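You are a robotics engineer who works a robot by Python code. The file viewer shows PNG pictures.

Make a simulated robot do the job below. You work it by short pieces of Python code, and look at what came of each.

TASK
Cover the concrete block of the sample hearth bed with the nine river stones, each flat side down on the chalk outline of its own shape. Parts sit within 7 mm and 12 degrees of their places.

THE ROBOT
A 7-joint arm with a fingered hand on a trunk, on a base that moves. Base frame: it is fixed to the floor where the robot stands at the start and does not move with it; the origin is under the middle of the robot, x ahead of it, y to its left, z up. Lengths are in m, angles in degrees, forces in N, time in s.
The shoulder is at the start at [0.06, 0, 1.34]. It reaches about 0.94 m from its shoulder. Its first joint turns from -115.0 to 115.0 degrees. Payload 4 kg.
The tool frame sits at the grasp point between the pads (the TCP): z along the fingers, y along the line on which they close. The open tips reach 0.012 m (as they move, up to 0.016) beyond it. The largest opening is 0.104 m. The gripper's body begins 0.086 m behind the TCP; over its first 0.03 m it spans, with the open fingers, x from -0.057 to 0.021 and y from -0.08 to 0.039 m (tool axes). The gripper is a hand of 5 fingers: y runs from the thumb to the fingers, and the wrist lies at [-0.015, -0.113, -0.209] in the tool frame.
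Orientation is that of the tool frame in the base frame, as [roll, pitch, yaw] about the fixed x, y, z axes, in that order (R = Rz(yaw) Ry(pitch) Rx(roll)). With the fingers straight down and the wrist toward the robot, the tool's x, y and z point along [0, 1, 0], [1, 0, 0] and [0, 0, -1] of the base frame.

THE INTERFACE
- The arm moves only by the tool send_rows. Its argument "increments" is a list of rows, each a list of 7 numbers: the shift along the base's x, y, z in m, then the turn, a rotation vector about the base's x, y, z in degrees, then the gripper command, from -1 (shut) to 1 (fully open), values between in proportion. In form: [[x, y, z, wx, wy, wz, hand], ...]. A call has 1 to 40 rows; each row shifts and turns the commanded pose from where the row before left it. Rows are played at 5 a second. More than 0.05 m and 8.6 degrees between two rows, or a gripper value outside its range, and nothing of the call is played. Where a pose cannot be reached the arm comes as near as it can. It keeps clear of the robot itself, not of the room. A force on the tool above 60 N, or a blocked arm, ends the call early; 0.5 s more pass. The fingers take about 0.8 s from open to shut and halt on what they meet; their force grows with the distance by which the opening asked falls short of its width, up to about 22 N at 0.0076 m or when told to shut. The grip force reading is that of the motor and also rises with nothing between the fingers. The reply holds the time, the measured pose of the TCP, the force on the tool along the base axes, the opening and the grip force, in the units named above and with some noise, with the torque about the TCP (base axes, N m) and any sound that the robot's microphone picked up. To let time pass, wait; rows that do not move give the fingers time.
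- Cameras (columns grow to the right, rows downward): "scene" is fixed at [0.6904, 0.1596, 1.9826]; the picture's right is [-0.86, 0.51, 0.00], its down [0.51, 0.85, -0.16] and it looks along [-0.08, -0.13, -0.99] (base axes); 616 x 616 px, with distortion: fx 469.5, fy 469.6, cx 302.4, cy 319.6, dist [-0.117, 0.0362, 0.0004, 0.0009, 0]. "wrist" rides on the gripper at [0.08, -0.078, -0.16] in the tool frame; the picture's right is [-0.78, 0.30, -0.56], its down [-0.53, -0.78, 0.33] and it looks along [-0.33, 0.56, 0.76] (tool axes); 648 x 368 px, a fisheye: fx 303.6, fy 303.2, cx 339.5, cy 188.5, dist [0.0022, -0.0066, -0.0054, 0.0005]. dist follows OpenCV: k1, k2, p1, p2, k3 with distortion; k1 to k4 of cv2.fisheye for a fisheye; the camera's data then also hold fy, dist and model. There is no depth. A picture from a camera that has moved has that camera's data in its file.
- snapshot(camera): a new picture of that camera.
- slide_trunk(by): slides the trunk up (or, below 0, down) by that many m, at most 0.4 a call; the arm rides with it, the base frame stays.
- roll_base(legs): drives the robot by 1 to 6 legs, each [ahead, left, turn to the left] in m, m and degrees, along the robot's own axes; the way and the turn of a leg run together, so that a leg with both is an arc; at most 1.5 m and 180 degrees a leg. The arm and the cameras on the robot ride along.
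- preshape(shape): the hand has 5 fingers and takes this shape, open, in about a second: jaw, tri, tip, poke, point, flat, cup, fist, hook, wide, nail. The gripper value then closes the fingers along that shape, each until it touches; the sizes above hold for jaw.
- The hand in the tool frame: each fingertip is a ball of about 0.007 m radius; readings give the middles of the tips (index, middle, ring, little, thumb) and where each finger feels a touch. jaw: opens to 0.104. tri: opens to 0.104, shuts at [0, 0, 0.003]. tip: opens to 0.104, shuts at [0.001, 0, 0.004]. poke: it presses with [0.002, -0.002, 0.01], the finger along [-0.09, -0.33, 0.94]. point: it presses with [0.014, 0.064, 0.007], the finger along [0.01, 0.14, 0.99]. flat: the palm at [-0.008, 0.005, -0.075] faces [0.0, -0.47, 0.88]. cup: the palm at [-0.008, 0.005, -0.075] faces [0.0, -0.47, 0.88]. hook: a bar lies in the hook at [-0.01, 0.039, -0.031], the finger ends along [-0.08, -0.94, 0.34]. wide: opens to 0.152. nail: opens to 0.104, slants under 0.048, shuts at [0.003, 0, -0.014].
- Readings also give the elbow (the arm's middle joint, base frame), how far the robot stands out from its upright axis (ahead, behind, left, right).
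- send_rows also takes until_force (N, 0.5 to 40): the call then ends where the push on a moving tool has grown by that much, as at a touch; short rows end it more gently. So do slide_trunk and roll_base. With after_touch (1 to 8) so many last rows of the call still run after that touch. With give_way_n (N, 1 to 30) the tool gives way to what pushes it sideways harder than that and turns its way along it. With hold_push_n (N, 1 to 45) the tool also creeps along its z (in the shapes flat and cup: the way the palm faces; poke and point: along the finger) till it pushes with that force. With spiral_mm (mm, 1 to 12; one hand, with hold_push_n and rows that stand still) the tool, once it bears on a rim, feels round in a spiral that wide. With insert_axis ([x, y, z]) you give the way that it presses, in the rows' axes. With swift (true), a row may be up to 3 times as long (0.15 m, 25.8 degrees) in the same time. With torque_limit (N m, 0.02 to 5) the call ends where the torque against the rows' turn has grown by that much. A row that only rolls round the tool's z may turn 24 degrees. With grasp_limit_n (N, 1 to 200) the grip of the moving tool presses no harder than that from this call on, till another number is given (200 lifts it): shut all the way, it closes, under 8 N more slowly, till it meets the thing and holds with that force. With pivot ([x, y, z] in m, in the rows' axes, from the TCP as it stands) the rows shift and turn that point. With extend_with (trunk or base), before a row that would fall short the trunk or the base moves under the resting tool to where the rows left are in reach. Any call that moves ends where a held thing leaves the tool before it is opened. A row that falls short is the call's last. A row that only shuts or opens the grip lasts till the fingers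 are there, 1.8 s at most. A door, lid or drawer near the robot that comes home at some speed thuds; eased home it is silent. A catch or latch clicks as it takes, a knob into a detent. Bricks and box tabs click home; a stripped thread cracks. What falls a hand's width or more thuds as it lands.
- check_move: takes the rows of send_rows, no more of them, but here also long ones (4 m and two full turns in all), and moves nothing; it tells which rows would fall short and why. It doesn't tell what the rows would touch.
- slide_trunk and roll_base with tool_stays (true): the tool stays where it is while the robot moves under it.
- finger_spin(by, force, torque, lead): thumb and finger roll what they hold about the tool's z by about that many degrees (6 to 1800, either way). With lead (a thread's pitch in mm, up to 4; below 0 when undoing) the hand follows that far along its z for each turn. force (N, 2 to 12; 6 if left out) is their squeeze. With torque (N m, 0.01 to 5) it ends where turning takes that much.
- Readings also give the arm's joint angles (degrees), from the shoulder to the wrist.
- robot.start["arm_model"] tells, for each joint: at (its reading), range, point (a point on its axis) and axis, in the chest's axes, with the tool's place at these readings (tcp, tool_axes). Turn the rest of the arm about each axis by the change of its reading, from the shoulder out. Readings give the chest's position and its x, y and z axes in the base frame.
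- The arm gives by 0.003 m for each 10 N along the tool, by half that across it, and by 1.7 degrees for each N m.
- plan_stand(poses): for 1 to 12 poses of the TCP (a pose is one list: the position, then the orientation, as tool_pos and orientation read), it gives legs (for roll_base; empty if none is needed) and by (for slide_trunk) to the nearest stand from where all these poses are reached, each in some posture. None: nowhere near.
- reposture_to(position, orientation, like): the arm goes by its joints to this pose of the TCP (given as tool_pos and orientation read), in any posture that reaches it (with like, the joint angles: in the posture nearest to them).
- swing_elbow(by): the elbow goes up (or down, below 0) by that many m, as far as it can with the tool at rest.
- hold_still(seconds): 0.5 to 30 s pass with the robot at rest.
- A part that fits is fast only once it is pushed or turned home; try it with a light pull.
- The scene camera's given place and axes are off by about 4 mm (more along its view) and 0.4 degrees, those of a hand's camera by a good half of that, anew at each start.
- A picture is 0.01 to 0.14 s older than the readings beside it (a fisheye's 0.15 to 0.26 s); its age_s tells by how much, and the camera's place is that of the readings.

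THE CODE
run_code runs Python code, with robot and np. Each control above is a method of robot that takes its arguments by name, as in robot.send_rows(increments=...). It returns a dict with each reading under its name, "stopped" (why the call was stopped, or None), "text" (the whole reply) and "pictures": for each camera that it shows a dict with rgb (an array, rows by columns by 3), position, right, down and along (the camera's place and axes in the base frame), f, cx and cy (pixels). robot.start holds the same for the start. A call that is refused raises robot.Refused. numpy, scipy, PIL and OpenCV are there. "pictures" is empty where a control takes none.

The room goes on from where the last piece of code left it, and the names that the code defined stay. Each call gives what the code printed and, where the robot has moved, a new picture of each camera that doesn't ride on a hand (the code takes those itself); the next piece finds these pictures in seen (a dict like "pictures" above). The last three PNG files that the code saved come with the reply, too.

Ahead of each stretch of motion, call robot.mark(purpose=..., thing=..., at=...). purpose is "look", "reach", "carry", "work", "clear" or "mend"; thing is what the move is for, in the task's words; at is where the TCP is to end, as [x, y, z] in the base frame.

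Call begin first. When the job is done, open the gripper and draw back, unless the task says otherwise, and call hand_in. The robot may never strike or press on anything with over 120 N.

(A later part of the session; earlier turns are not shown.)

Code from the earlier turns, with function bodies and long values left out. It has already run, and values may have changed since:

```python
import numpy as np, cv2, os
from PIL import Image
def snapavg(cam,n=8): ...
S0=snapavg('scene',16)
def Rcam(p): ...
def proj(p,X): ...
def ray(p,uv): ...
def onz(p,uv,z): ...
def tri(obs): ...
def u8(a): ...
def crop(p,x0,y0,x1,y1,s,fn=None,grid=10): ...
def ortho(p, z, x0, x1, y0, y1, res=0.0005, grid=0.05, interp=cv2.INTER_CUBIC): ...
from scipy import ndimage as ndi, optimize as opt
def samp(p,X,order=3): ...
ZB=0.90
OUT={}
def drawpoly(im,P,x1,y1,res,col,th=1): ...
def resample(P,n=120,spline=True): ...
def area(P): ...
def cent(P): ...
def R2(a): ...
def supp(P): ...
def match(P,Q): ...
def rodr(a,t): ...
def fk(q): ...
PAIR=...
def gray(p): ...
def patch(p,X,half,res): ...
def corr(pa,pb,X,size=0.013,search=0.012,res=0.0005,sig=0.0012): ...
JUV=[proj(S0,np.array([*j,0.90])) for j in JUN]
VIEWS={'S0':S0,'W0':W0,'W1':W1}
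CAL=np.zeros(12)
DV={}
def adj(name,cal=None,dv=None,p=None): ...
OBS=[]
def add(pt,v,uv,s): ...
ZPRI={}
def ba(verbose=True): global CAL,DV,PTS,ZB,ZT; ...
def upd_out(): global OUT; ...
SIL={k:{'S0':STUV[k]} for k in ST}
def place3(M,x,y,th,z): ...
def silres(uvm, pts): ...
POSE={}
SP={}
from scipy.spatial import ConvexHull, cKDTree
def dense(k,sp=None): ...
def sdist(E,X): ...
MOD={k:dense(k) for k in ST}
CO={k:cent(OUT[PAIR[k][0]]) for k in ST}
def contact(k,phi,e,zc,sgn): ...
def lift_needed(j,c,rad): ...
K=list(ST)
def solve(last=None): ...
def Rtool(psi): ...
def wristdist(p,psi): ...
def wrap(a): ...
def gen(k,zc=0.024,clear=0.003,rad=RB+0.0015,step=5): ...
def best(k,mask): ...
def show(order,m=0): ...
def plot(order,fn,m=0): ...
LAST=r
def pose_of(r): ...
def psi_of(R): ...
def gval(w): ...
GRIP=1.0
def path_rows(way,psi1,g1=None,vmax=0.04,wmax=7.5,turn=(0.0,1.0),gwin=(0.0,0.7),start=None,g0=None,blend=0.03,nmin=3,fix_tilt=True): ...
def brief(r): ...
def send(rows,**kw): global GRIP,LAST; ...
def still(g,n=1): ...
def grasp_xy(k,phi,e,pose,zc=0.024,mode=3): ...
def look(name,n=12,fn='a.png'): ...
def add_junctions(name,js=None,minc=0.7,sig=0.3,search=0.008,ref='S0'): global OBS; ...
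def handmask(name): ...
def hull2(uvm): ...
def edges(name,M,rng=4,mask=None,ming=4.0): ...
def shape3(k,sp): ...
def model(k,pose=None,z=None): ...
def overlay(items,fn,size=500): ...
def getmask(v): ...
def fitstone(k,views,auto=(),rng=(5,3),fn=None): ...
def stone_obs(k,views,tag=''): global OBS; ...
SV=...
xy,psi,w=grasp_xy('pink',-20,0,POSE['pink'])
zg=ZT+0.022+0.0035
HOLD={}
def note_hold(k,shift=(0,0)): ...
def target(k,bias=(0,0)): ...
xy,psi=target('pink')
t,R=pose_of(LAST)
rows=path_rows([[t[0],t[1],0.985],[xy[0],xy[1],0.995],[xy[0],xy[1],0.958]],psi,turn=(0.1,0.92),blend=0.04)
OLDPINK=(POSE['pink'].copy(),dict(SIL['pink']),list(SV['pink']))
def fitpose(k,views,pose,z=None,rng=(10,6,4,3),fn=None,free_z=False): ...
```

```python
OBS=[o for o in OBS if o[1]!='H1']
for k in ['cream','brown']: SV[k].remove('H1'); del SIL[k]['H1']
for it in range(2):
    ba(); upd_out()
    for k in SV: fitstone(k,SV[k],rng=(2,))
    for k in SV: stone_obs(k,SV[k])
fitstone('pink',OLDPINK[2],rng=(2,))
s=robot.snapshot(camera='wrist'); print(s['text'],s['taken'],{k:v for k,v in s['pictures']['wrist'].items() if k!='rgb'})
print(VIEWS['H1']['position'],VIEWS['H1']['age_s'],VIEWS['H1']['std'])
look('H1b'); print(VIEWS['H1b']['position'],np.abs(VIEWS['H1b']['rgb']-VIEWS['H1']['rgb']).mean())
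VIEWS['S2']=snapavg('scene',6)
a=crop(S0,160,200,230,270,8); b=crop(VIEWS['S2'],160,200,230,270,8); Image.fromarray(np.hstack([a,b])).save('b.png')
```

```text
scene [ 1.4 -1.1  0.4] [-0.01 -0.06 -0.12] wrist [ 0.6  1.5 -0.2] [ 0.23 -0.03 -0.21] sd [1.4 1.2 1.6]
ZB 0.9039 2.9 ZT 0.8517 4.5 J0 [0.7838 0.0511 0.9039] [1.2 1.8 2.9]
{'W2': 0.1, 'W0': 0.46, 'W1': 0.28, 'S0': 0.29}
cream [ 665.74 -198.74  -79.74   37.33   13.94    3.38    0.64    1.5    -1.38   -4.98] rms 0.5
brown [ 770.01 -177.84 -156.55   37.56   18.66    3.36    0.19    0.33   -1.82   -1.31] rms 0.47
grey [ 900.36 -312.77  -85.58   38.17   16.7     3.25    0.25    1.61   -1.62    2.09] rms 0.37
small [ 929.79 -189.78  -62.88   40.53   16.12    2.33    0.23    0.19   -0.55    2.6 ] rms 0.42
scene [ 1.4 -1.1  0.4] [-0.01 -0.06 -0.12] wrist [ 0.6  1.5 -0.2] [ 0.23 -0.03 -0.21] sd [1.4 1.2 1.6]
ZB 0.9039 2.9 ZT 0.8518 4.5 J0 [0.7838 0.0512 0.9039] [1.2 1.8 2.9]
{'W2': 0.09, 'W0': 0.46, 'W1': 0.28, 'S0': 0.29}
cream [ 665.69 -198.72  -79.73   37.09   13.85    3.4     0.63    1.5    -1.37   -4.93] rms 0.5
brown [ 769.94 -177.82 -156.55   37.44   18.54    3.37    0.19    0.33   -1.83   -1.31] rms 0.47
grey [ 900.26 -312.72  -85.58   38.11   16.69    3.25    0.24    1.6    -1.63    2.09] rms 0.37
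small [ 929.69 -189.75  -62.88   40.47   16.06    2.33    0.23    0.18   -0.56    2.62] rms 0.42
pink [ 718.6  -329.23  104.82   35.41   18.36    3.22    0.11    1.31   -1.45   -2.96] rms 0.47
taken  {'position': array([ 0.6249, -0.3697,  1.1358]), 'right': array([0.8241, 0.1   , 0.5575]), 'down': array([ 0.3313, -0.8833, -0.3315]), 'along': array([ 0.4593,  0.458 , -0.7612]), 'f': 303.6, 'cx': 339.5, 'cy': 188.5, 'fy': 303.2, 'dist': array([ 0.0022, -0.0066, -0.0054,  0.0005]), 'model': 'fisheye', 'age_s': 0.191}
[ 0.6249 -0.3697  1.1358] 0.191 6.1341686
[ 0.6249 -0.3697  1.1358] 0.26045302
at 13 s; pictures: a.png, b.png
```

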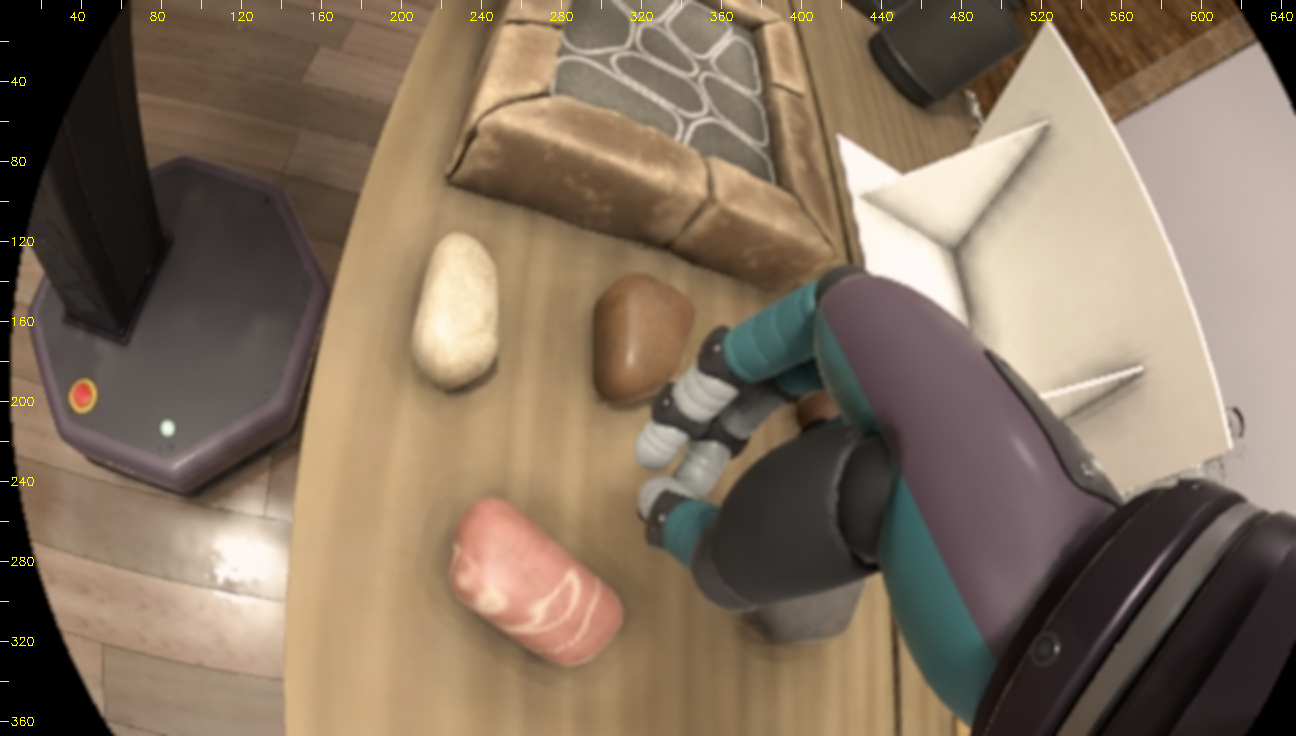

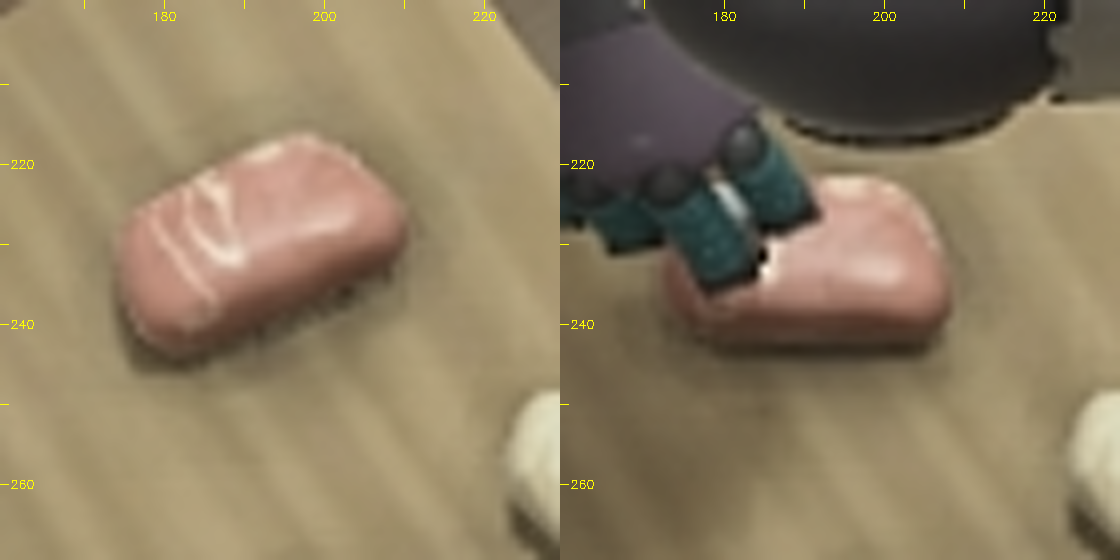

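```python
robot.mark(purpose='mend',thing='pink river stone',at=[0.72,-0.322,0.87])
r=robot.hold_still(seconds=0.5); LAST=r; brief(r)
look('W3'); VIEWS['S2']=snapavg('scene',6)
a=crop(S0,160,200,230,270,8); b=crop(VIEWS['S2'],160,200,230,270,8); Image.fromarray(np.hstack([a,b])).save('b.png')
add_junctions('W3',js=[0,1,2,3,4,5,6,7,8],search=0.008)
```

```text
stopped: None
clock: 13.8
tool_pos: [0.7222, -0.3135, 0.9764]
orientation: [-179.9, 0.2, 166.5]
ft_force: [0.0, 0.5, 0.8]
mean force: [-0.22, -0.18, -0.39]
wrist_torque: [0.01, 0.01, 0.0]
grip_width: 0.0
grasp_force: 22.2
fingertips: [[0.0082, 0.0037, 0.0044], [-0.0088, 0.0036, 0.0032], [-0.0251, -0.0073, -0.056], [-0.0359, -0.0082, -0.062], [0.0002, -0.004, 0.003]]
joint angles: [25.8, 80.2, -43.4, 69.0, -107.3, -87.1, 18.5]
trunk travel left (down, up): [-0.92, 0.07]
W3 [(0, 0.75, (-3.6, -4.6)), (1, 0.81, (-3.6, -4.1)), (2, 0.83, (-3.8, -4.7)), (3, 0.88, (-3.1, -4.0)), (4, 0.72, (-3.4, -4.3)), (6, 0.84, (-3.3, -4.5)), (7, 0.89, (-3.0, -4.0)), (8, 0.73, (-3.9, -4.4))]
at 14 s; pictures: scene, a.png, b.png
```

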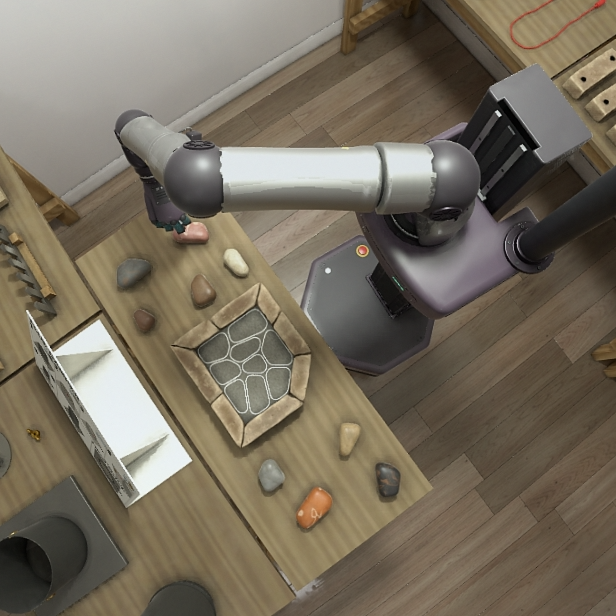

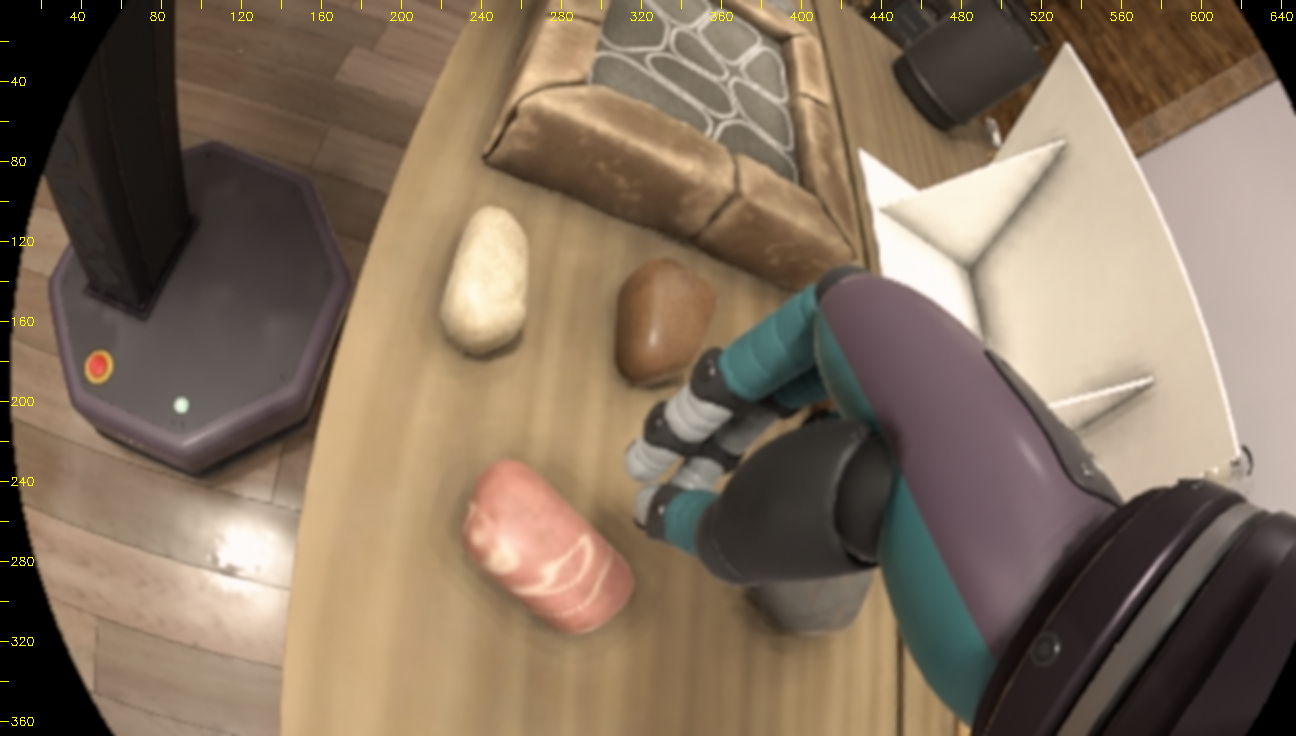

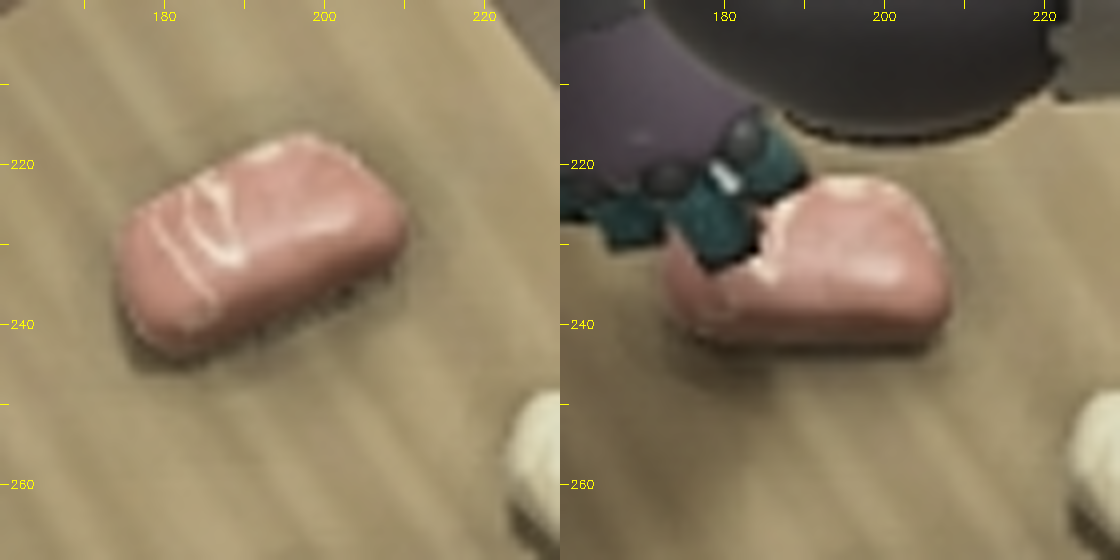

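```python
import inspect
def ba(verbose=True):
    global CAL,DV,ZB,ZT,PTS
    names=sorted({o[0] for o in OBS}); vs=sorted({o[1] for o in OBS if VIEWS[o[1]]['model']=='fisheye'})
    X0=np.array([PTS[n] if n in PTS else tri([(adj(v),uv) for pt,v,uv,s in OBS if pt==n])[0] for n in names])
    idx={n:i for i,n in enumerate(names)}
    G={v:([idx[o[0]] for o in OBS if o[1]==v],np.array([o[2] for o in OBS if o[1]==v]),np.array([o[3] for o in OBS if o[1]==v])) for v in {o[1] for o in OBS}}
    isJ=np.array([n[0]=='J' for n in names]); isT=np.array([n[0]=='T' for n in names])
    sc=np.r_[[0.003,0.003,0.005],[np.radians(0.3)]*3,[0.002]*3,[np.radians(0.2)]*3]
    sv=np.r_[[0.0005]*3,[np.radians(0.11)]*3]
    def unp(x):
        cal=x[:12]*sc; dv={v:x[14+6*i:20+6*i]*sv for i,v in enumerate(vs)}
        return cal,dv,x[12]*1e-3,x[13]*1e-3,x[14+6*len(vs):].reshape(-1,3)*1e-3
    def f(x):
        cal,dv,zb,zt,X=unp(x); r=[x[:12],x[14:14+6*len(vs)],(X[isJ,2]-zb)/0.0001,(X[isT,2]-zt)/0.0003]
        if 'zb' in ZPRI: r.append([(zb-ZPRI['zb'][0])/ZPRI['zb'][1]])
        if 'zt' in ZPRI: r.append([(zt-ZPRI['zt'][0])/ZPRI['zt'][1]])
        if 'dz' in ZPRI: r.append([(zb-zt-ZPRI['dz'][0])/ZPRI['dz'][1]])
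        for v,(ii,uv,s) in G.items(): r.append(((proj(adj(v,cal,dv),X[ii])-uv)/s[:,None]).ravel())
        for v,Xw,uv,s in KNOWN: r.append((proj(adj(v,cal,{}),Xw)-uv)/s)
        return np.concatenate(r)
    x0=np.r_[CAL/sc,ZB*1e3,ZT*1e3,np.concatenate([DV.get(v,np.zeros(6))/sv for v in vs]),X0.ravel()*1e3]
    s=opt.least_squares(f,x0,loss='soft_l1',f_scale=2.0,max_nfev=25)
    CAL,DV,ZB,ZT,X=unp(s.x); PTS=dict(zip(names,X))
    sd=np.sqrt(np.diag(np.linalg.inv(s.jac.T@s.jac)))
    if verbose:
        print('scene',(CAL[:3]*1e3).round(1),np.degrees(CAL[3:6]).round(2),'wrist',(CAL[6:9]*1e3).round(1),np.degrees(CAL[9:]).round(2),'sd',(sd[6:9]*sc[6:9]*1e3).round(1))
        print('ZB',round(ZB,4),sd[12].round(1),'ZT',round(ZT,4),sd[13].round(1),'J0',PTS['J0'].round(4),sd[14+6*len(vs)+3*idx['J0']:][:3].round(1))
        print({v:round(float(np.sqrt(np.mean((proj(adj(v),X[ii])-uv)**2))),2) for v,(ii,uv,s) in G.items()})
KNOWN=[]
t,R=VIEWS['W2']['tool']
KNOWN+= [('W2',t+R@VIEWS['W2']['tips'][0],np.array([339.8,185.5]),2.0),('W2',t+R@VIEWS['W2']['tips'][1],np.array([358.7,198.5]),2.0)]
ba(); upd_out()
for k in ['cream','brown']:
    SV[k]=SV[k]+['W3']; fitstone(k,SV[k],auto=['W3'],rng=(5,3))
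for it in range(2):
    for k in SV: stone_obs(k,SV[k])
    ba(); upd_out()
    for k in SV: fitstone(k,SV[k],rng=(2,))
fitstone('pink',OLDPINK[2],rng=(2,))
pose,z,E=fitpose('pink',['W3'],OLDPINK[0]+[0,0.006,-22],fn='a.png')
overlay([(v,model(k),SIL[k][v]) for k in ['brown','cream'] for v in ['W0','W1','W3']],'b.png',450)
crop(VIEWS['G1'],230,150,420,340,6,'c.png')
```

```text
scene [ 1.5 -0.9  2.2] [-0.04 -0.11 -0.01] wrist [-0.4  0.9  1.3] [ 0.28 -0.04 -0.05] sd [0.9 1.  1.4]
ZB 0.9014 2.1 ZT 0.8498 3.8 J0 [0.7826 0.0514 0.9014] [1.3 1.8 2.1]
{'W0': 0.45, 'W1': 0.27, 'W3': 0.08, 'W2': 0.09, 'S0': 0.3}
cream [ 664.92 -198.82  -79.86   38.54   14.02    3.15    0.69    1.43   -1.21   -5.35] rms 0.55
brown [ 769.29 -177.72 -156.27   39.31   18.12    3.33    0.15    0.24   -0.27   -2.56] rms 0.5
scene [ 1.4 -0.9  2.5] [-0.04 -0.11 -0.02] wrist [-0.3  0.9  1.4] [ 0.3  -0.04 -0.05] sd [0.9 1.  1.4]
ZB 0.9013 2.1 ZT 0.8495 3.8 J0 [0.7827 0.0513 0.9013] [1.3 1.8 2.1]
{'W0': 0.45, 'W1': 0.27, 'W3': 0.09, 'W2': 0.09, 'S0': 0.3}
cream [ 665.   -198.87  -79.85   38.53   14.24    3.19    0.68    1.42   -1.23   -5.36] rms 0.52
brown [ 769.33 -177.79 -156.18   39.57   18.23    3.37    0.15    0.21   -0.2    -2.6 ] rms 0.49
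grey [ 899.63 -312.15  -85.52   38.25   16.96    3.18    0.25    1.61   -1.59    1.99] rms 0.35
small [ 928.94 -189.27  -62.75   40.8    16.75    2.18    0.2     0.21   -0.84    1.85] rms 0.45
scene [ 1.4 -0.9  2.5] [-0.04 -0.11 -0.02] wrist [-0.3  0.9  1.5] [ 0.3  -0.04 -0.05] sd [0.9 1.  1.4]
ZB 0.9013 2.1 ZT 0.8495 3.8 J0 [0.7827 0.0512 0.9013] [1.3 1.8 2.1]
{'W0': 0.45, 'W1': 0.27, 'W3': 0.09, 'W2': 0.09, 'S0': 0.3}
cream [ 665.01 -198.88  -79.85   38.53   14.28    3.2     0.68    1.41   -1.23   -5.35] rms 0.52
brown [ 769.33 -177.8  -156.19   39.57   18.26    3.37    0.15    0.2    -0.19   -2.61] rms 0.49
grey [ 899.63 -312.15  -85.52   38.25   16.96    3.18    0.25    1.61   -1.59    1.99] rms 0.35
small [ 928.94 -189.29  -62.75   40.8    16.77    2.18    0.2     0.21   -0.84    1.85] rms 0.45
pink [ 718.11 -328.96  104.86   36.47   19.04    3.22    0.13    1.26   -1.25   -2.75] rms 0.46
pink pose [ 0.7236 -0.3246 78.8313] z 0.8495 rms 0.44
at 14 s; pictures: a.png, b.png, c.png
```

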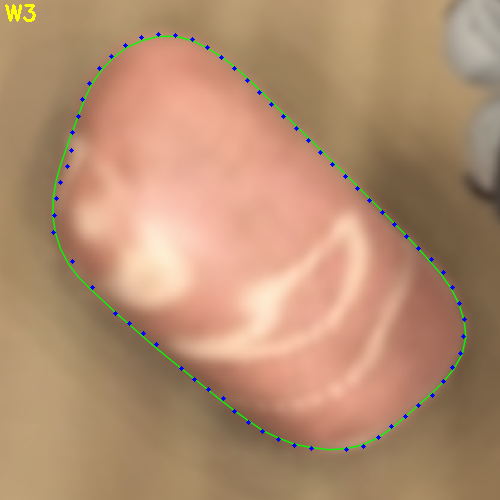

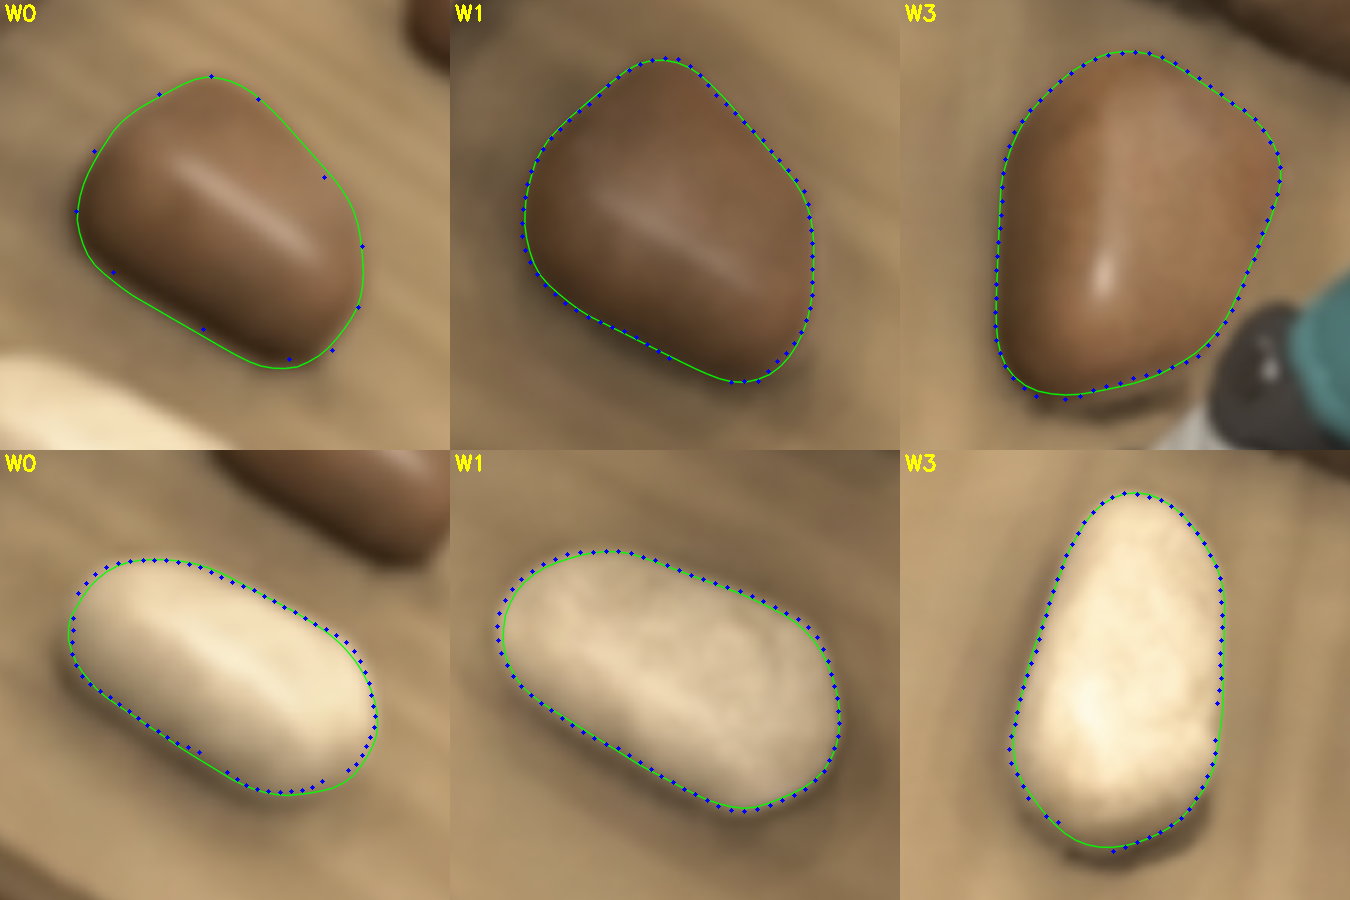

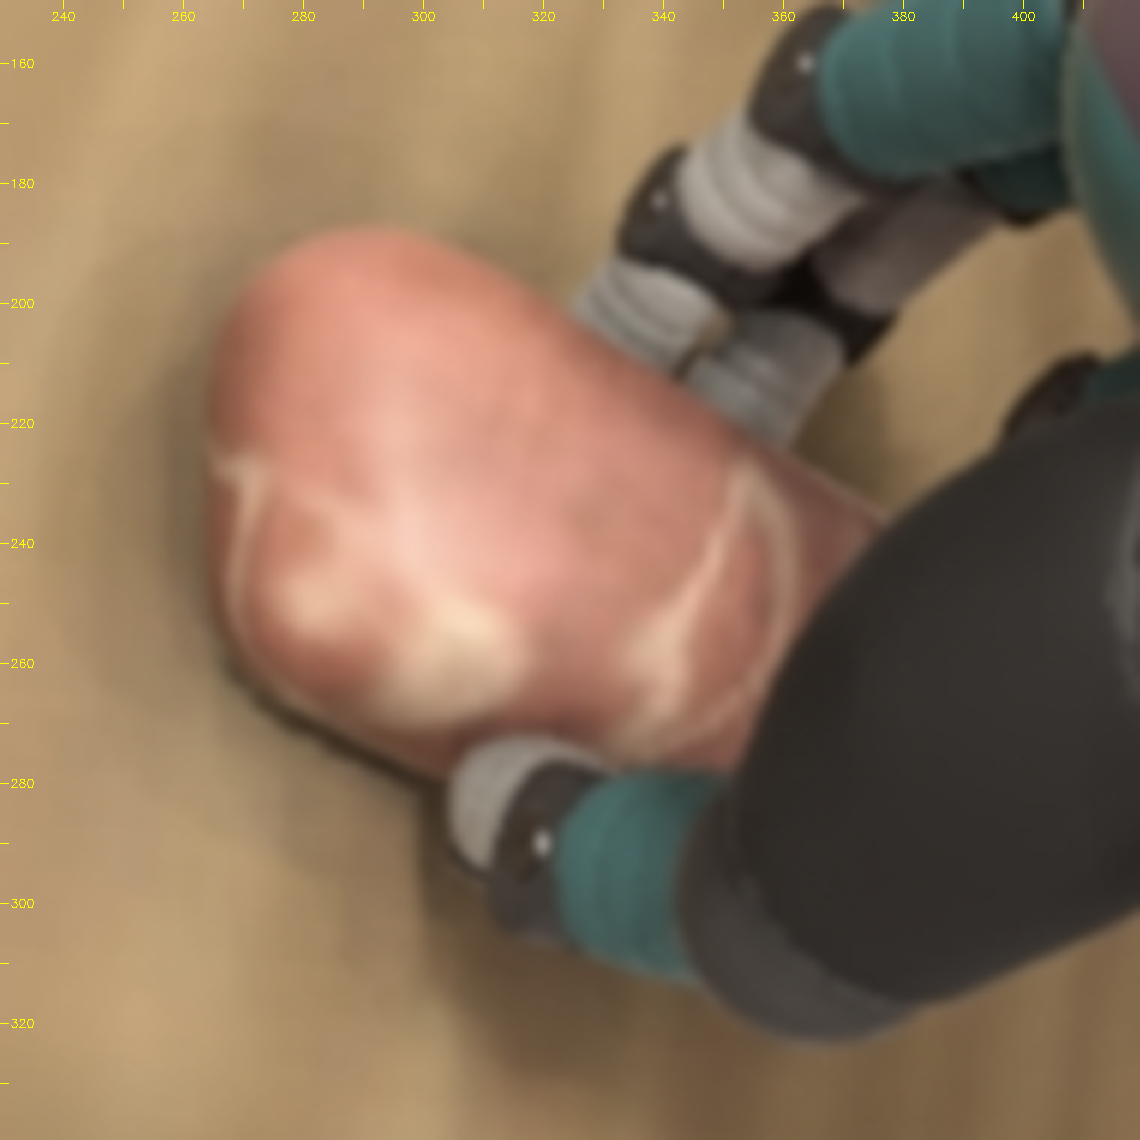

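```python
POSE['pink']=pose
for k in K: MOD[k]=dense(k); CO[k]=cent(OUT[PAIR[k][0]])
xy,psi,w=grasp_xy('pink',-20,0,POSE['pink'],zc=0.018); print(xy,psi,w)
zg=ZT+0.018+0.0035
robot.mark(purpose='mend',thing='pink river stone',at=[float(xy[0]),float(xy[1]),float(zg)])
rows=path_rows([[xy[0],xy[1],0.93],[xy[0],xy[1],zg]],psi,gval(w+0.026),vmax=0.018,turn=(0,0.6),gwin=(0,0.3),g0=0.0)
rows+=still(rows[-1][6],1)+still(-1,1)
r=send(rows)
look('G2',fn=None)
if r['stopped'] is None and r['grip_width']>0.03:
    r=send([[0,0,d,0,0,0,-1.] for d in (0.002,0.003,0.004,0.003)]+still(-1,3))
    look('G3',fn=None)
    Image.fromarray(np.hstack([crop(VIEWS[v],240,160,400,320,5) for v in ('G2','G3')])).save('a.png')
```

```text
[ 0.72321014 -0.32529234] 58.8312809332549 0.04843544941357286
stopped: None
clock: 18.0
tool_pos: [0.7234, -0.3256, 0.8698]
orientation: [-180.0, 0.1, 148.8]
ft_force: [0.8, -0.1, 0.3]
mean force: [0.35, 0.18, 0.04]
wrist_torque: [-0.01, 0.01, -0.03]
grip_width: 0.0393
grasp_force: 21.5
fingertips: [[0.0095, 0.0291, 0.0051], [-0.0079, 0.0283, 0.0042], [-0.0243, -0.0069, -0.0609], [-0.0356, -0.0062, -0.067], [-0.0004, -0.0272, 0.0025]]
touch: [[0.0089, 0.024, 0.0039], [-0.0075, 0.0237, 0.0037], -, -, [-0.0007, -0.023, 0.0021]]
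joint angles: [31.5, 91.8, -38.3, 62.5, -95.7, -76.4, 26.3]
joints allow a turn about the tool's z of: [290.0, -230.0]
trunk travel left (down, up): [-0.92, 0.07]
stopped: None
clock: 19.6
tool_pos: [0.7224, -0.3262, 0.8826]
orientation: [-180.0, 0.1, 148.8]
ft_force: [-0.7, -0.6, -4.7]
mean force: [0.09, 0.14, -3.62]
wrist_torque: [0.02, -0.03, 0.03]
grip_width: 0.0388
grasp_force: 22.0
fingertips: [[0.0089, 0.0271, 0.0048], [-0.0079, 0.0283, 0.0042], [-0.0249, -0.0054, -0.0661], [-0.0371, -0.006, -0.0704], [-0.0004, -0.0272, 0.0025]]
touch: [[0.0084, 0.0235, 0.0032], [-0.0079, 0.0236, 0.0037], -, -, [0.0004, -0.0228, 0.0035]]
joint angles: [30.9, 90.0, -38.7, 64.5, -96.1, -77.1, 26.1]
joints allow a turn about the tool's z of: [290.0, -240.0]
trunk travel left (down, up): [-0.92, 0.07]
at 20 s; pictures: scene, a.png
```

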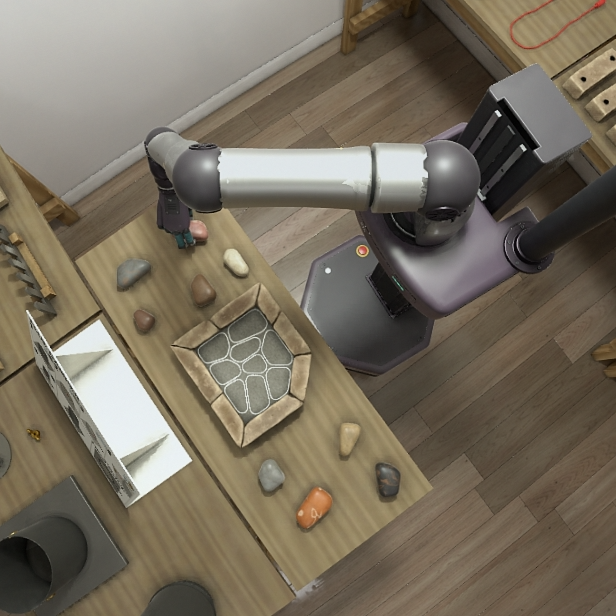

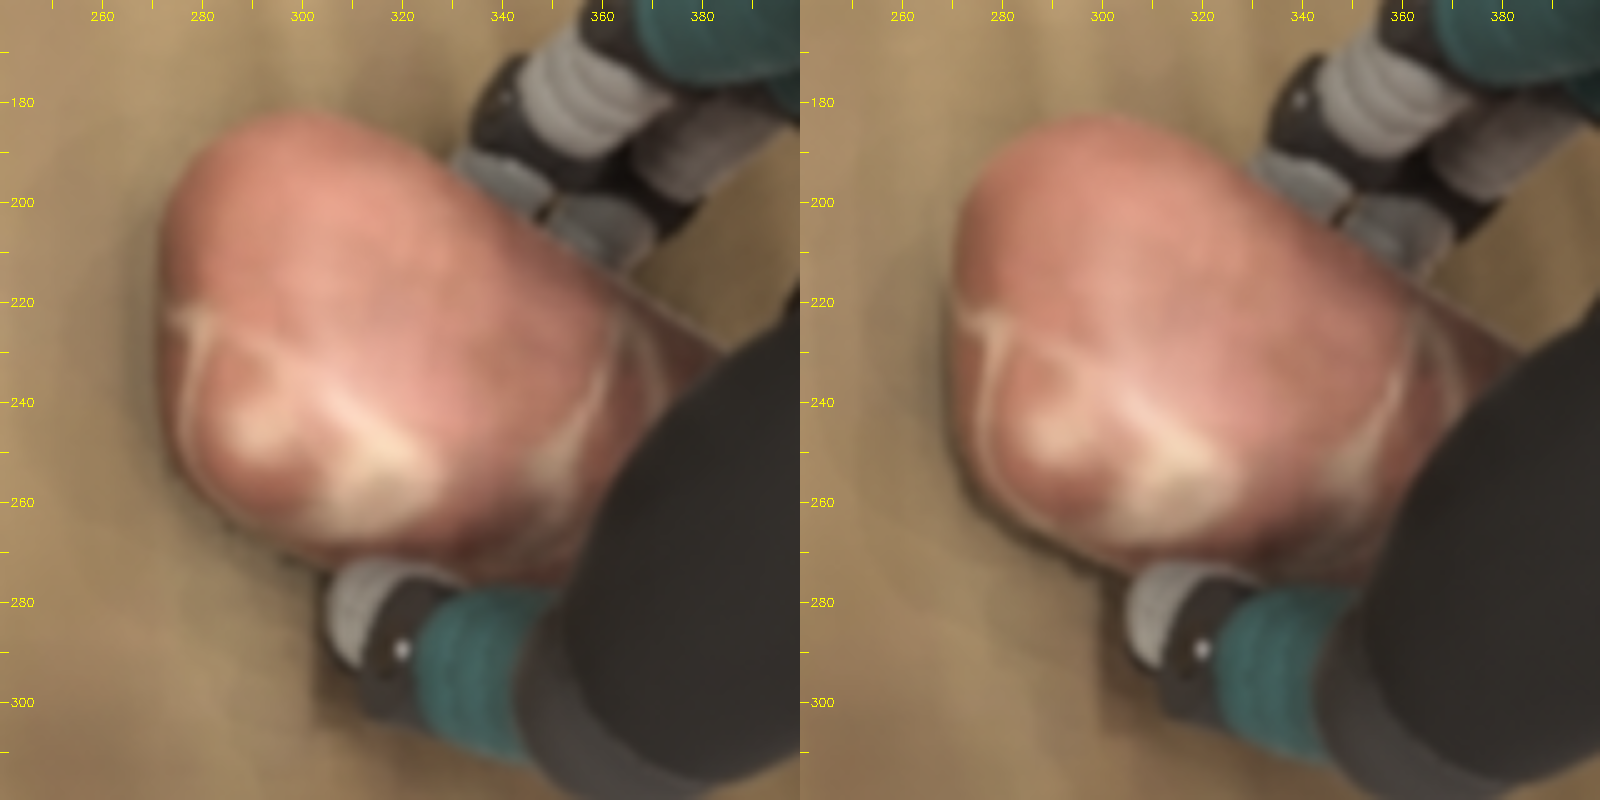

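```python
pose,z,E=fitpose('pink',['G2'],POSE['pink'],rng=(4,3))
t,R=VIEWS['G2']['tool']; ps=psi_of(R)
HOLD['pink']=dict(off=R2(-ps)@(pose[:2]-t[:2]),dth=pose[2]-ps,h=t[2]-ZT,psi=ps); print(HOLD)
xy,psi=target('pink'); t,R=pose_of(LAST)
robot.mark(purpose='carry',thing='pink river stone',at=[float(xy[0]),float(xy[1]),float(ZB+HOLD['pink']['h'])])
rows=path_rows([[t[0],t[1],0.965],[xy[0],xy[1],0.975],[xy[0],xy[1],0.947]],psi,turn=(0.1,0.92),blend=0.04,vmax=0.032)+still(-1,1)
print(len(rows))
r=send(rows)
look('H2')
```

```text
pink pose [ 0.7232 -0.3246 77.229 ] z 0.8495 rms 0.76
{'pink': {'off': array([0.00074054, 0.00067663]), 'dth': np.float64(18.429031135447268), 'h': np.float64(0.020255004405354438), 'psi': np.float64(58.800000000000004)}}
20
stopped: None
clock: 24.2
tool_pos: [0.7774, 0.1074, 0.9471]
orientation: [-179.8, 0.2, 71.6]
ft_force: [0.1, -0.9, -3.9]
wrist_torque: [-0.01, 0.01, 0.0]
grip_width: 0.0377
grasp_force: 21.8
fingertips: [[0.0089, 0.0271, 0.0048], [-0.009, 0.0277, 0.0038], [-0.0251, -0.0042, -0.0645], [-0.0371, -0.006, -0.0704], [-0.0004, -0.0272, 0.0025]]
touch: [[0.0086, 0.025, 0.0048], [-0.0088, 0.0234, 0.0036], -, -, [-0.0001, -0.022, 0.0034]]
joint angles: [-46.3, 66.9, -25.3, 113.0, 22.5, -20.0, 35.5]
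joints allow a turn about the tool's z of: [180.0, -360.0]
trunk travel left (down, up): [-0.92, 0.07]
at 24 s; pictures: scene, a.png
```

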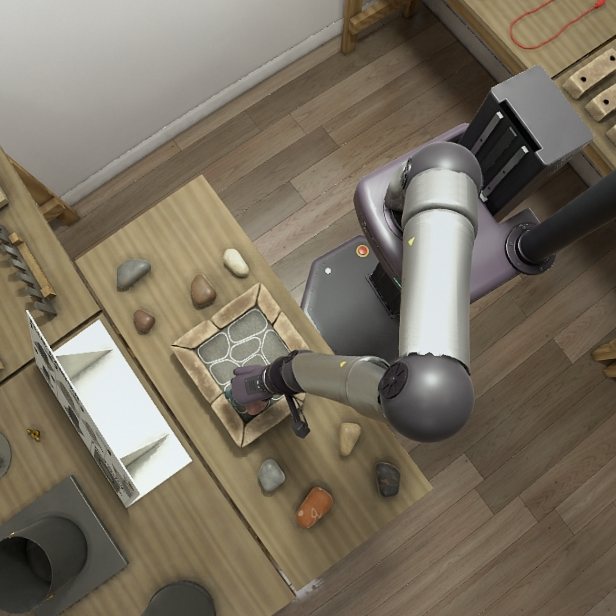

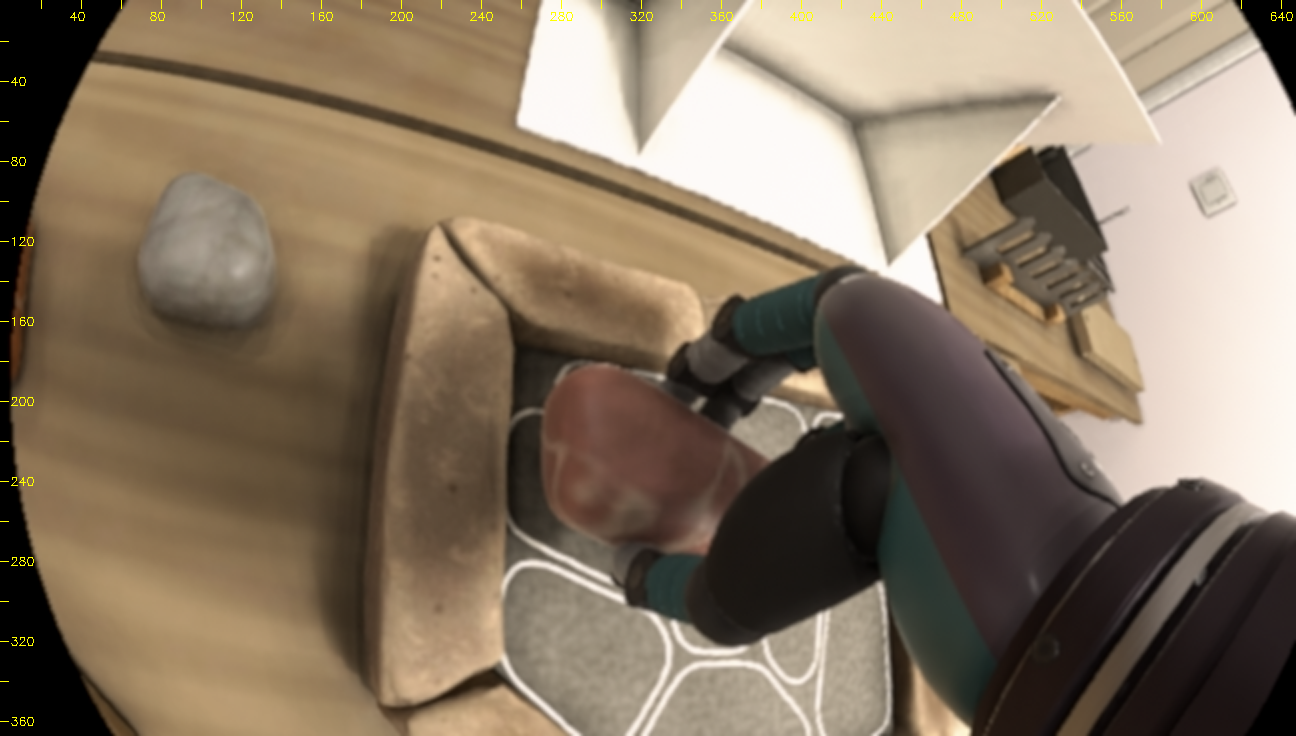

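```python
extra=[(0.757,0.135),(0.689,0.097),(0.812,0.137),(0.715,0.135),(0.842,0.050),(0.846,-0.004),(0.681,-0.012),(0.772,-0.052),(0.680,0.079),(0.745,0.095)]
JUV=JUV[:9]+[proj(S0,np.array([*j,0.90])) for j in extra]
def visible_j(name,size=0.011,blocked=()):
    c=adj(name); m=getmask(name).copy()
    for M in blocked: cv2.fillConvexPoly(m,np.round(hull2(proj(c,M))).astype(np.int32),1)
    m=cv2.dilate(m,np.ones((3,3),np.uint8)); js=[]
    for i,uv in enumerate(JUV):
        X=onz(adj('S0'),uv,ZB); d=np.linspace(-size,size,7); G=np.array([[X[0]+a,X[1]+b,ZB] for a in d for b in d]); u=np.round(proj(c,G)).astype(int)
        if (u[:,0]<3).any() or (u[:,0]>644).any() or (u[:,1]<3).any() or (u[:,1]>364).any(): continue
        if m[u[:,1],u[:,0]].mean()<0.1: js.append(i)
    return js
def held_pose(k,tool):
    t,R=tool; h=HOLD[k]; ps=psi_of(R); return np.array([*(t[:2]+R2(ps)@h['off']),ps+h['dth']]),t[2]-h['h']
hp,hz=held_pose('pink',VIEWS['H2']['tool'])
js=visible_j('H2',blocked=[model('pink',hp,hz)]); print(js)
add_junctions('H2',js=js,search=0.007,sig=0.5,minc=0.6)
def show_out(name,fn,box=(200,130,470,368),s=5,polys=()):
    c=adj(name); im=crop(c,*box,s,grid=20)
    for k,P in OUT.items():
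        uv=proj(c,np.c_[P,np.full(len(P),ZB)]); cv2.polylines(im,[np.round(((uv-box[:2]+.5)*s)*16).astype(np.int32)],True,(255,0,0),1,cv2.LINE_AA,4)
    for M in polys:
        uv=hull2(proj(c,M)); cv2.polylines(im,[np.round(((uv-box[:2]+.5)*s)*16).astype(np.int32)],True,(0,255,0),1,cv2.LINE_AA,4)
    Image.fromarray(im).save(fn)
show_out('H2','a.png',polys=[model('pink',hp,hz)])
```

```text
[7, 9, 12]
H2 [(7, 0.96, (-0.5, 2.7)), (9, 0.61, (-0.4, 2.0)), (12, 0.85, (-2.4, 0.4))]
at 24 s; pictures: a.png
```

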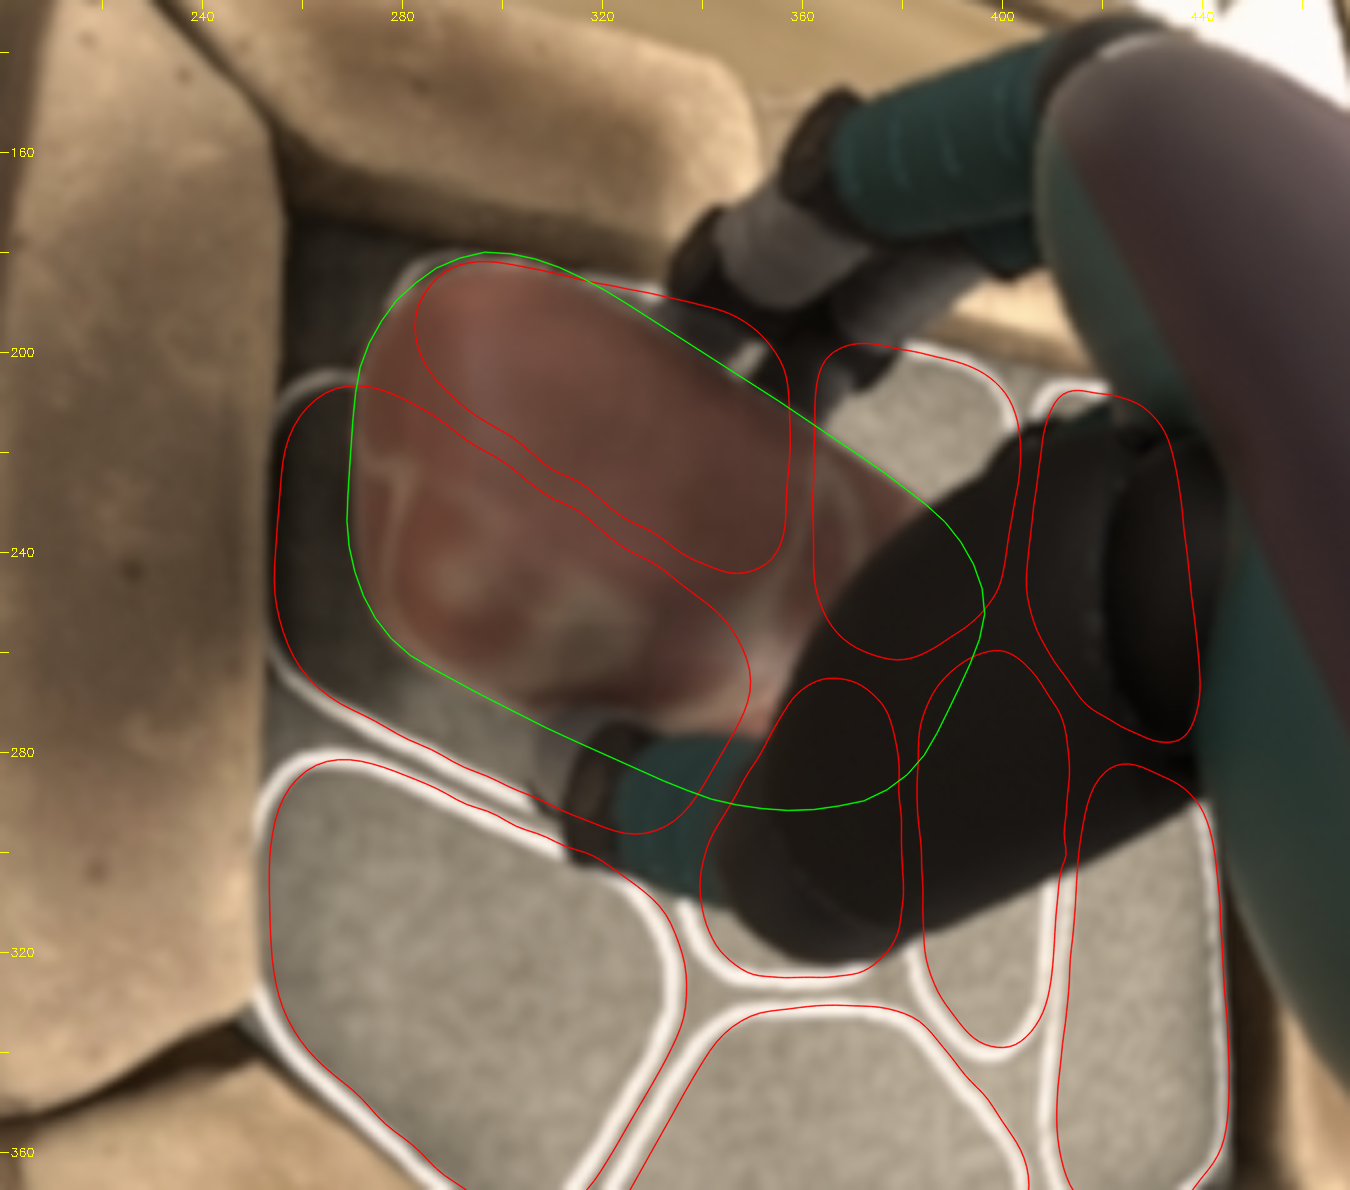

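```python
KERB_IN=None
def chalkfit(name,blocked=(),search=0.005,addobs=True,free_z=True,sig=0.35):
    global OBS
    c=adj(name); m=getmask(name); m=np.zeros(c['rgb'].shape[:2],np.uint8) if m is None else m.copy()
    for M in blocked: cv2.fillConvexPoly(m,np.round(hull2(proj(c,M))).astype(np.int32),1)
    m=cv2.dilate(m,np.ones((7,7),np.uint8))
    P=np.vstack(list(OUT.values())); N=[]
    for Q in OUT.values():
        t=np.roll(Q,-2,0)-np.roll(Q,2,0); n=np.stack([t[:,1],-t[:,0]],-1); N.append(n/np.linalg.norm(n,axis=1)[:,None])
    N=np.vstack(N); X=np.c_[P,np.full(len(P),ZB)]; uv=proj(c,X); Hh,Ww=m.shape
    ok=(uv[:,0]>4)&(uv[:,0]<Ww-5)&(uv[:,1]>4)&(uv[:,1]<Hh-5); ok[ok]&=m[uv[ok,1].astype(int),uv[ok,0].astype(int)]==0
    # hidden behind the kerb?
    hull=P[ConvexHull(P).vertices]; top=X+(c['position']-X)*(0.014/(c['position'][2]-ZB))
    ok&=silres(hull*1e3,top[:,:2]*1e3)<1.5
    X=X[ok];N=N[ok]
    if len(X)<25: print('too little chalk',len(X)); return None
    L=np.log(c['rgb'][...,2].astype(float)+10)
    def sam(Y): u=proj(c,Y); return ndi.map_coordinates(L,[u[...,1],u[...,0]],order=1,mode='nearest')
    N3=np.c_[N,np.zeros(len(N))]
    def score(d): Y=X+[d[0],d[1],0]; return np.mean(np.clip(2*sam(Y)-sam(Y-0.003*N3)-sam(Y+0.002*N3),-0.3,0.6))
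    g=np.arange(-search,search+1e-6,0.0005); S=np.array([[score((a,b)) for b in g] for a in g]); i,j=np.unravel_index(S.argmax(),S.shape); d0=np.array([g[i],g[j],0])
    ds=np.arange(-0.0016,0.00161,0.0001); V=sam((X+d0)[:,None]+ds[None,:,None]*N3[:,None]); V=ndi.gaussian_filter1d(V,3,axis=1,mode='nearest'); jj=V.argmax(1)
    good=(jj>1)&(jj<len(ds)-2)&(V.max(1)-sam(X+d0-0.004*N3)>0.15)
    Y=(X+d0+ds[jj][:,None]*N3)[good]; Xg=X[good]; Ng=N[good]; uvo=proj(c,Y); c0=Xg[:,:2].mean(0)
    def T(x,A): return np.c_[(A[:,:2]-c0)@R2(x[2]-100).T+c0+(x[:2]-100)*1e-3,np.full(len(A),ZB+(x[3]-100)*1e-3)]
    def f(x):
        A=T(x,Xg); return np.r_[(((onz(c,uvo,A[0,2])-A)[:,:2]*Ng).sum(1)*1e3-(x[4]-100))/0.4*min(1,np.sqrt(60/len(A))),(x[2]-100)/0.3,(x[3]-100)/(2 if free_z else 0.01),(x[4]-100)/0.5]
    s=opt.least_squares(f,np.r_[100+d0[:2]*1e3,100,100,100],diff_step=1e-4,loss='soft_l1')
    sd=np.sqrt(np.diag(np.linalg.inv(s.jac.T@s.jac)))
    app=(onz(c,proj(c,T(s.x,np.array([[*c0,ZB]]))),ZB)[0,:2]-c0)*1e3
    print(name,'chalk n',good.sum(),'of',len(X),'shift,rot,dz,off',(s.x-100).round(2),'sd',sd.round(2),'apparent',app.round(1),'at',c0.round(3),'rms',np.sqrt(np.mean(s.fun**2)).round(2))
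    if addobs:
        OBS=[o for o in OBS if not(o[1]==name and o[0][0]=='J')]
        J=np.array([onz(adj('S0'),u,ZB) for u in JUV]); near=np.where(cKDTree(Xg).query(J)[0]<0.009)[0]
        for i in near:
            if not any(o[0]=='J%d'%i and o[1]=='S0' for o in OBS): add('J%d'%i,'S0',JUV[i],0.15)
            add('J%d'%i,name,proj(c,T(s.x,J[i:i+1]))[0],sig)
    return app*1e-3
OBS=[o for o in OBS if o[1]!='H2']
chalkfit('H2',[model('pink',hp,hz)],sig=0.5)
add('Pw2','S0',(191.5,460),0.5); add('Pw2','H2',(258,62.8),0.7); add('Pw2','W2',(460.3,88),0.8); add('Pw2','W3',(429.3,74.3),0.8)
OBS=[o for o in OBS if not(o[0]=='Pw2' and o[1] in('W2','W3'))] if False else OBS
ba(); upd_out(); print(PTS['Pw2'],PTS['Pw'],{v:np.r_[d[:3]*1e3,np.degrees(d[3:])].round(2) for v,d in DV.items()})
app=chalkfit('H2',[model('pink',hp,hz)],addobs=False)
show_out('H2','a.png',polys=[model('pink',hp,hz)])
```

```text
H2 chalk n 183 of 189 shift,rot,dz,off [-0.54  3.13 -0.26  0.41  0.29] sd [0.1  0.29 0.08 0.29 0.06] apparent [-0.6  2.8] at [0.72  0.035] rms 0.49
scene [ 1.4 -0.7 -0.4] [ 0.01 -0.15  0.05] wrist [-0.1  1.2  2.1] [0.22 0.03 0.01] sd [0.9 0.9 1.4]
ZB 0.9002 1.5 ZT 0.8482 3.1 J0 [0.783  0.053  0.9001] [0.8 0.9 1.5]
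{'W0': 0.47, 'W1': 0.27, 'H2': 0.1, 'W3': 0.11, 'W2': 0.14, 'S0': 0.28}
[0.99258759 0.16364225 0.85188329] [ 1.02966531 -0.25192061  0.85091199] {'H2': array([ 0.05, -0.14, -0.07, -0.02, -0.  ,  0.06]), 'W0': array([-0.07, -0.18, -0.05, -0.11, -0.01, -0.02]), 'W1': array([-0.32,  0.19,  0.06,  0.11,  0.15,  0.09]), 'W2': array([-0.09, -0.14, -0.25, -0.08,  0.04, -0.08]), 'W3': array([ 0.51,  0.27,  0.31,  0.12, -0.12, -0.14])}
H2 chalk n 200 of 209 shift,rot,dz,off [-0.08  0.17 -0.14  0.18  0.28] sd [0.1  0.26 0.08 0.27 0.06] apparent [-0.1  0. ] at [0.723 0.043] rms 0.45
at 24 s; pictures: a.png
```

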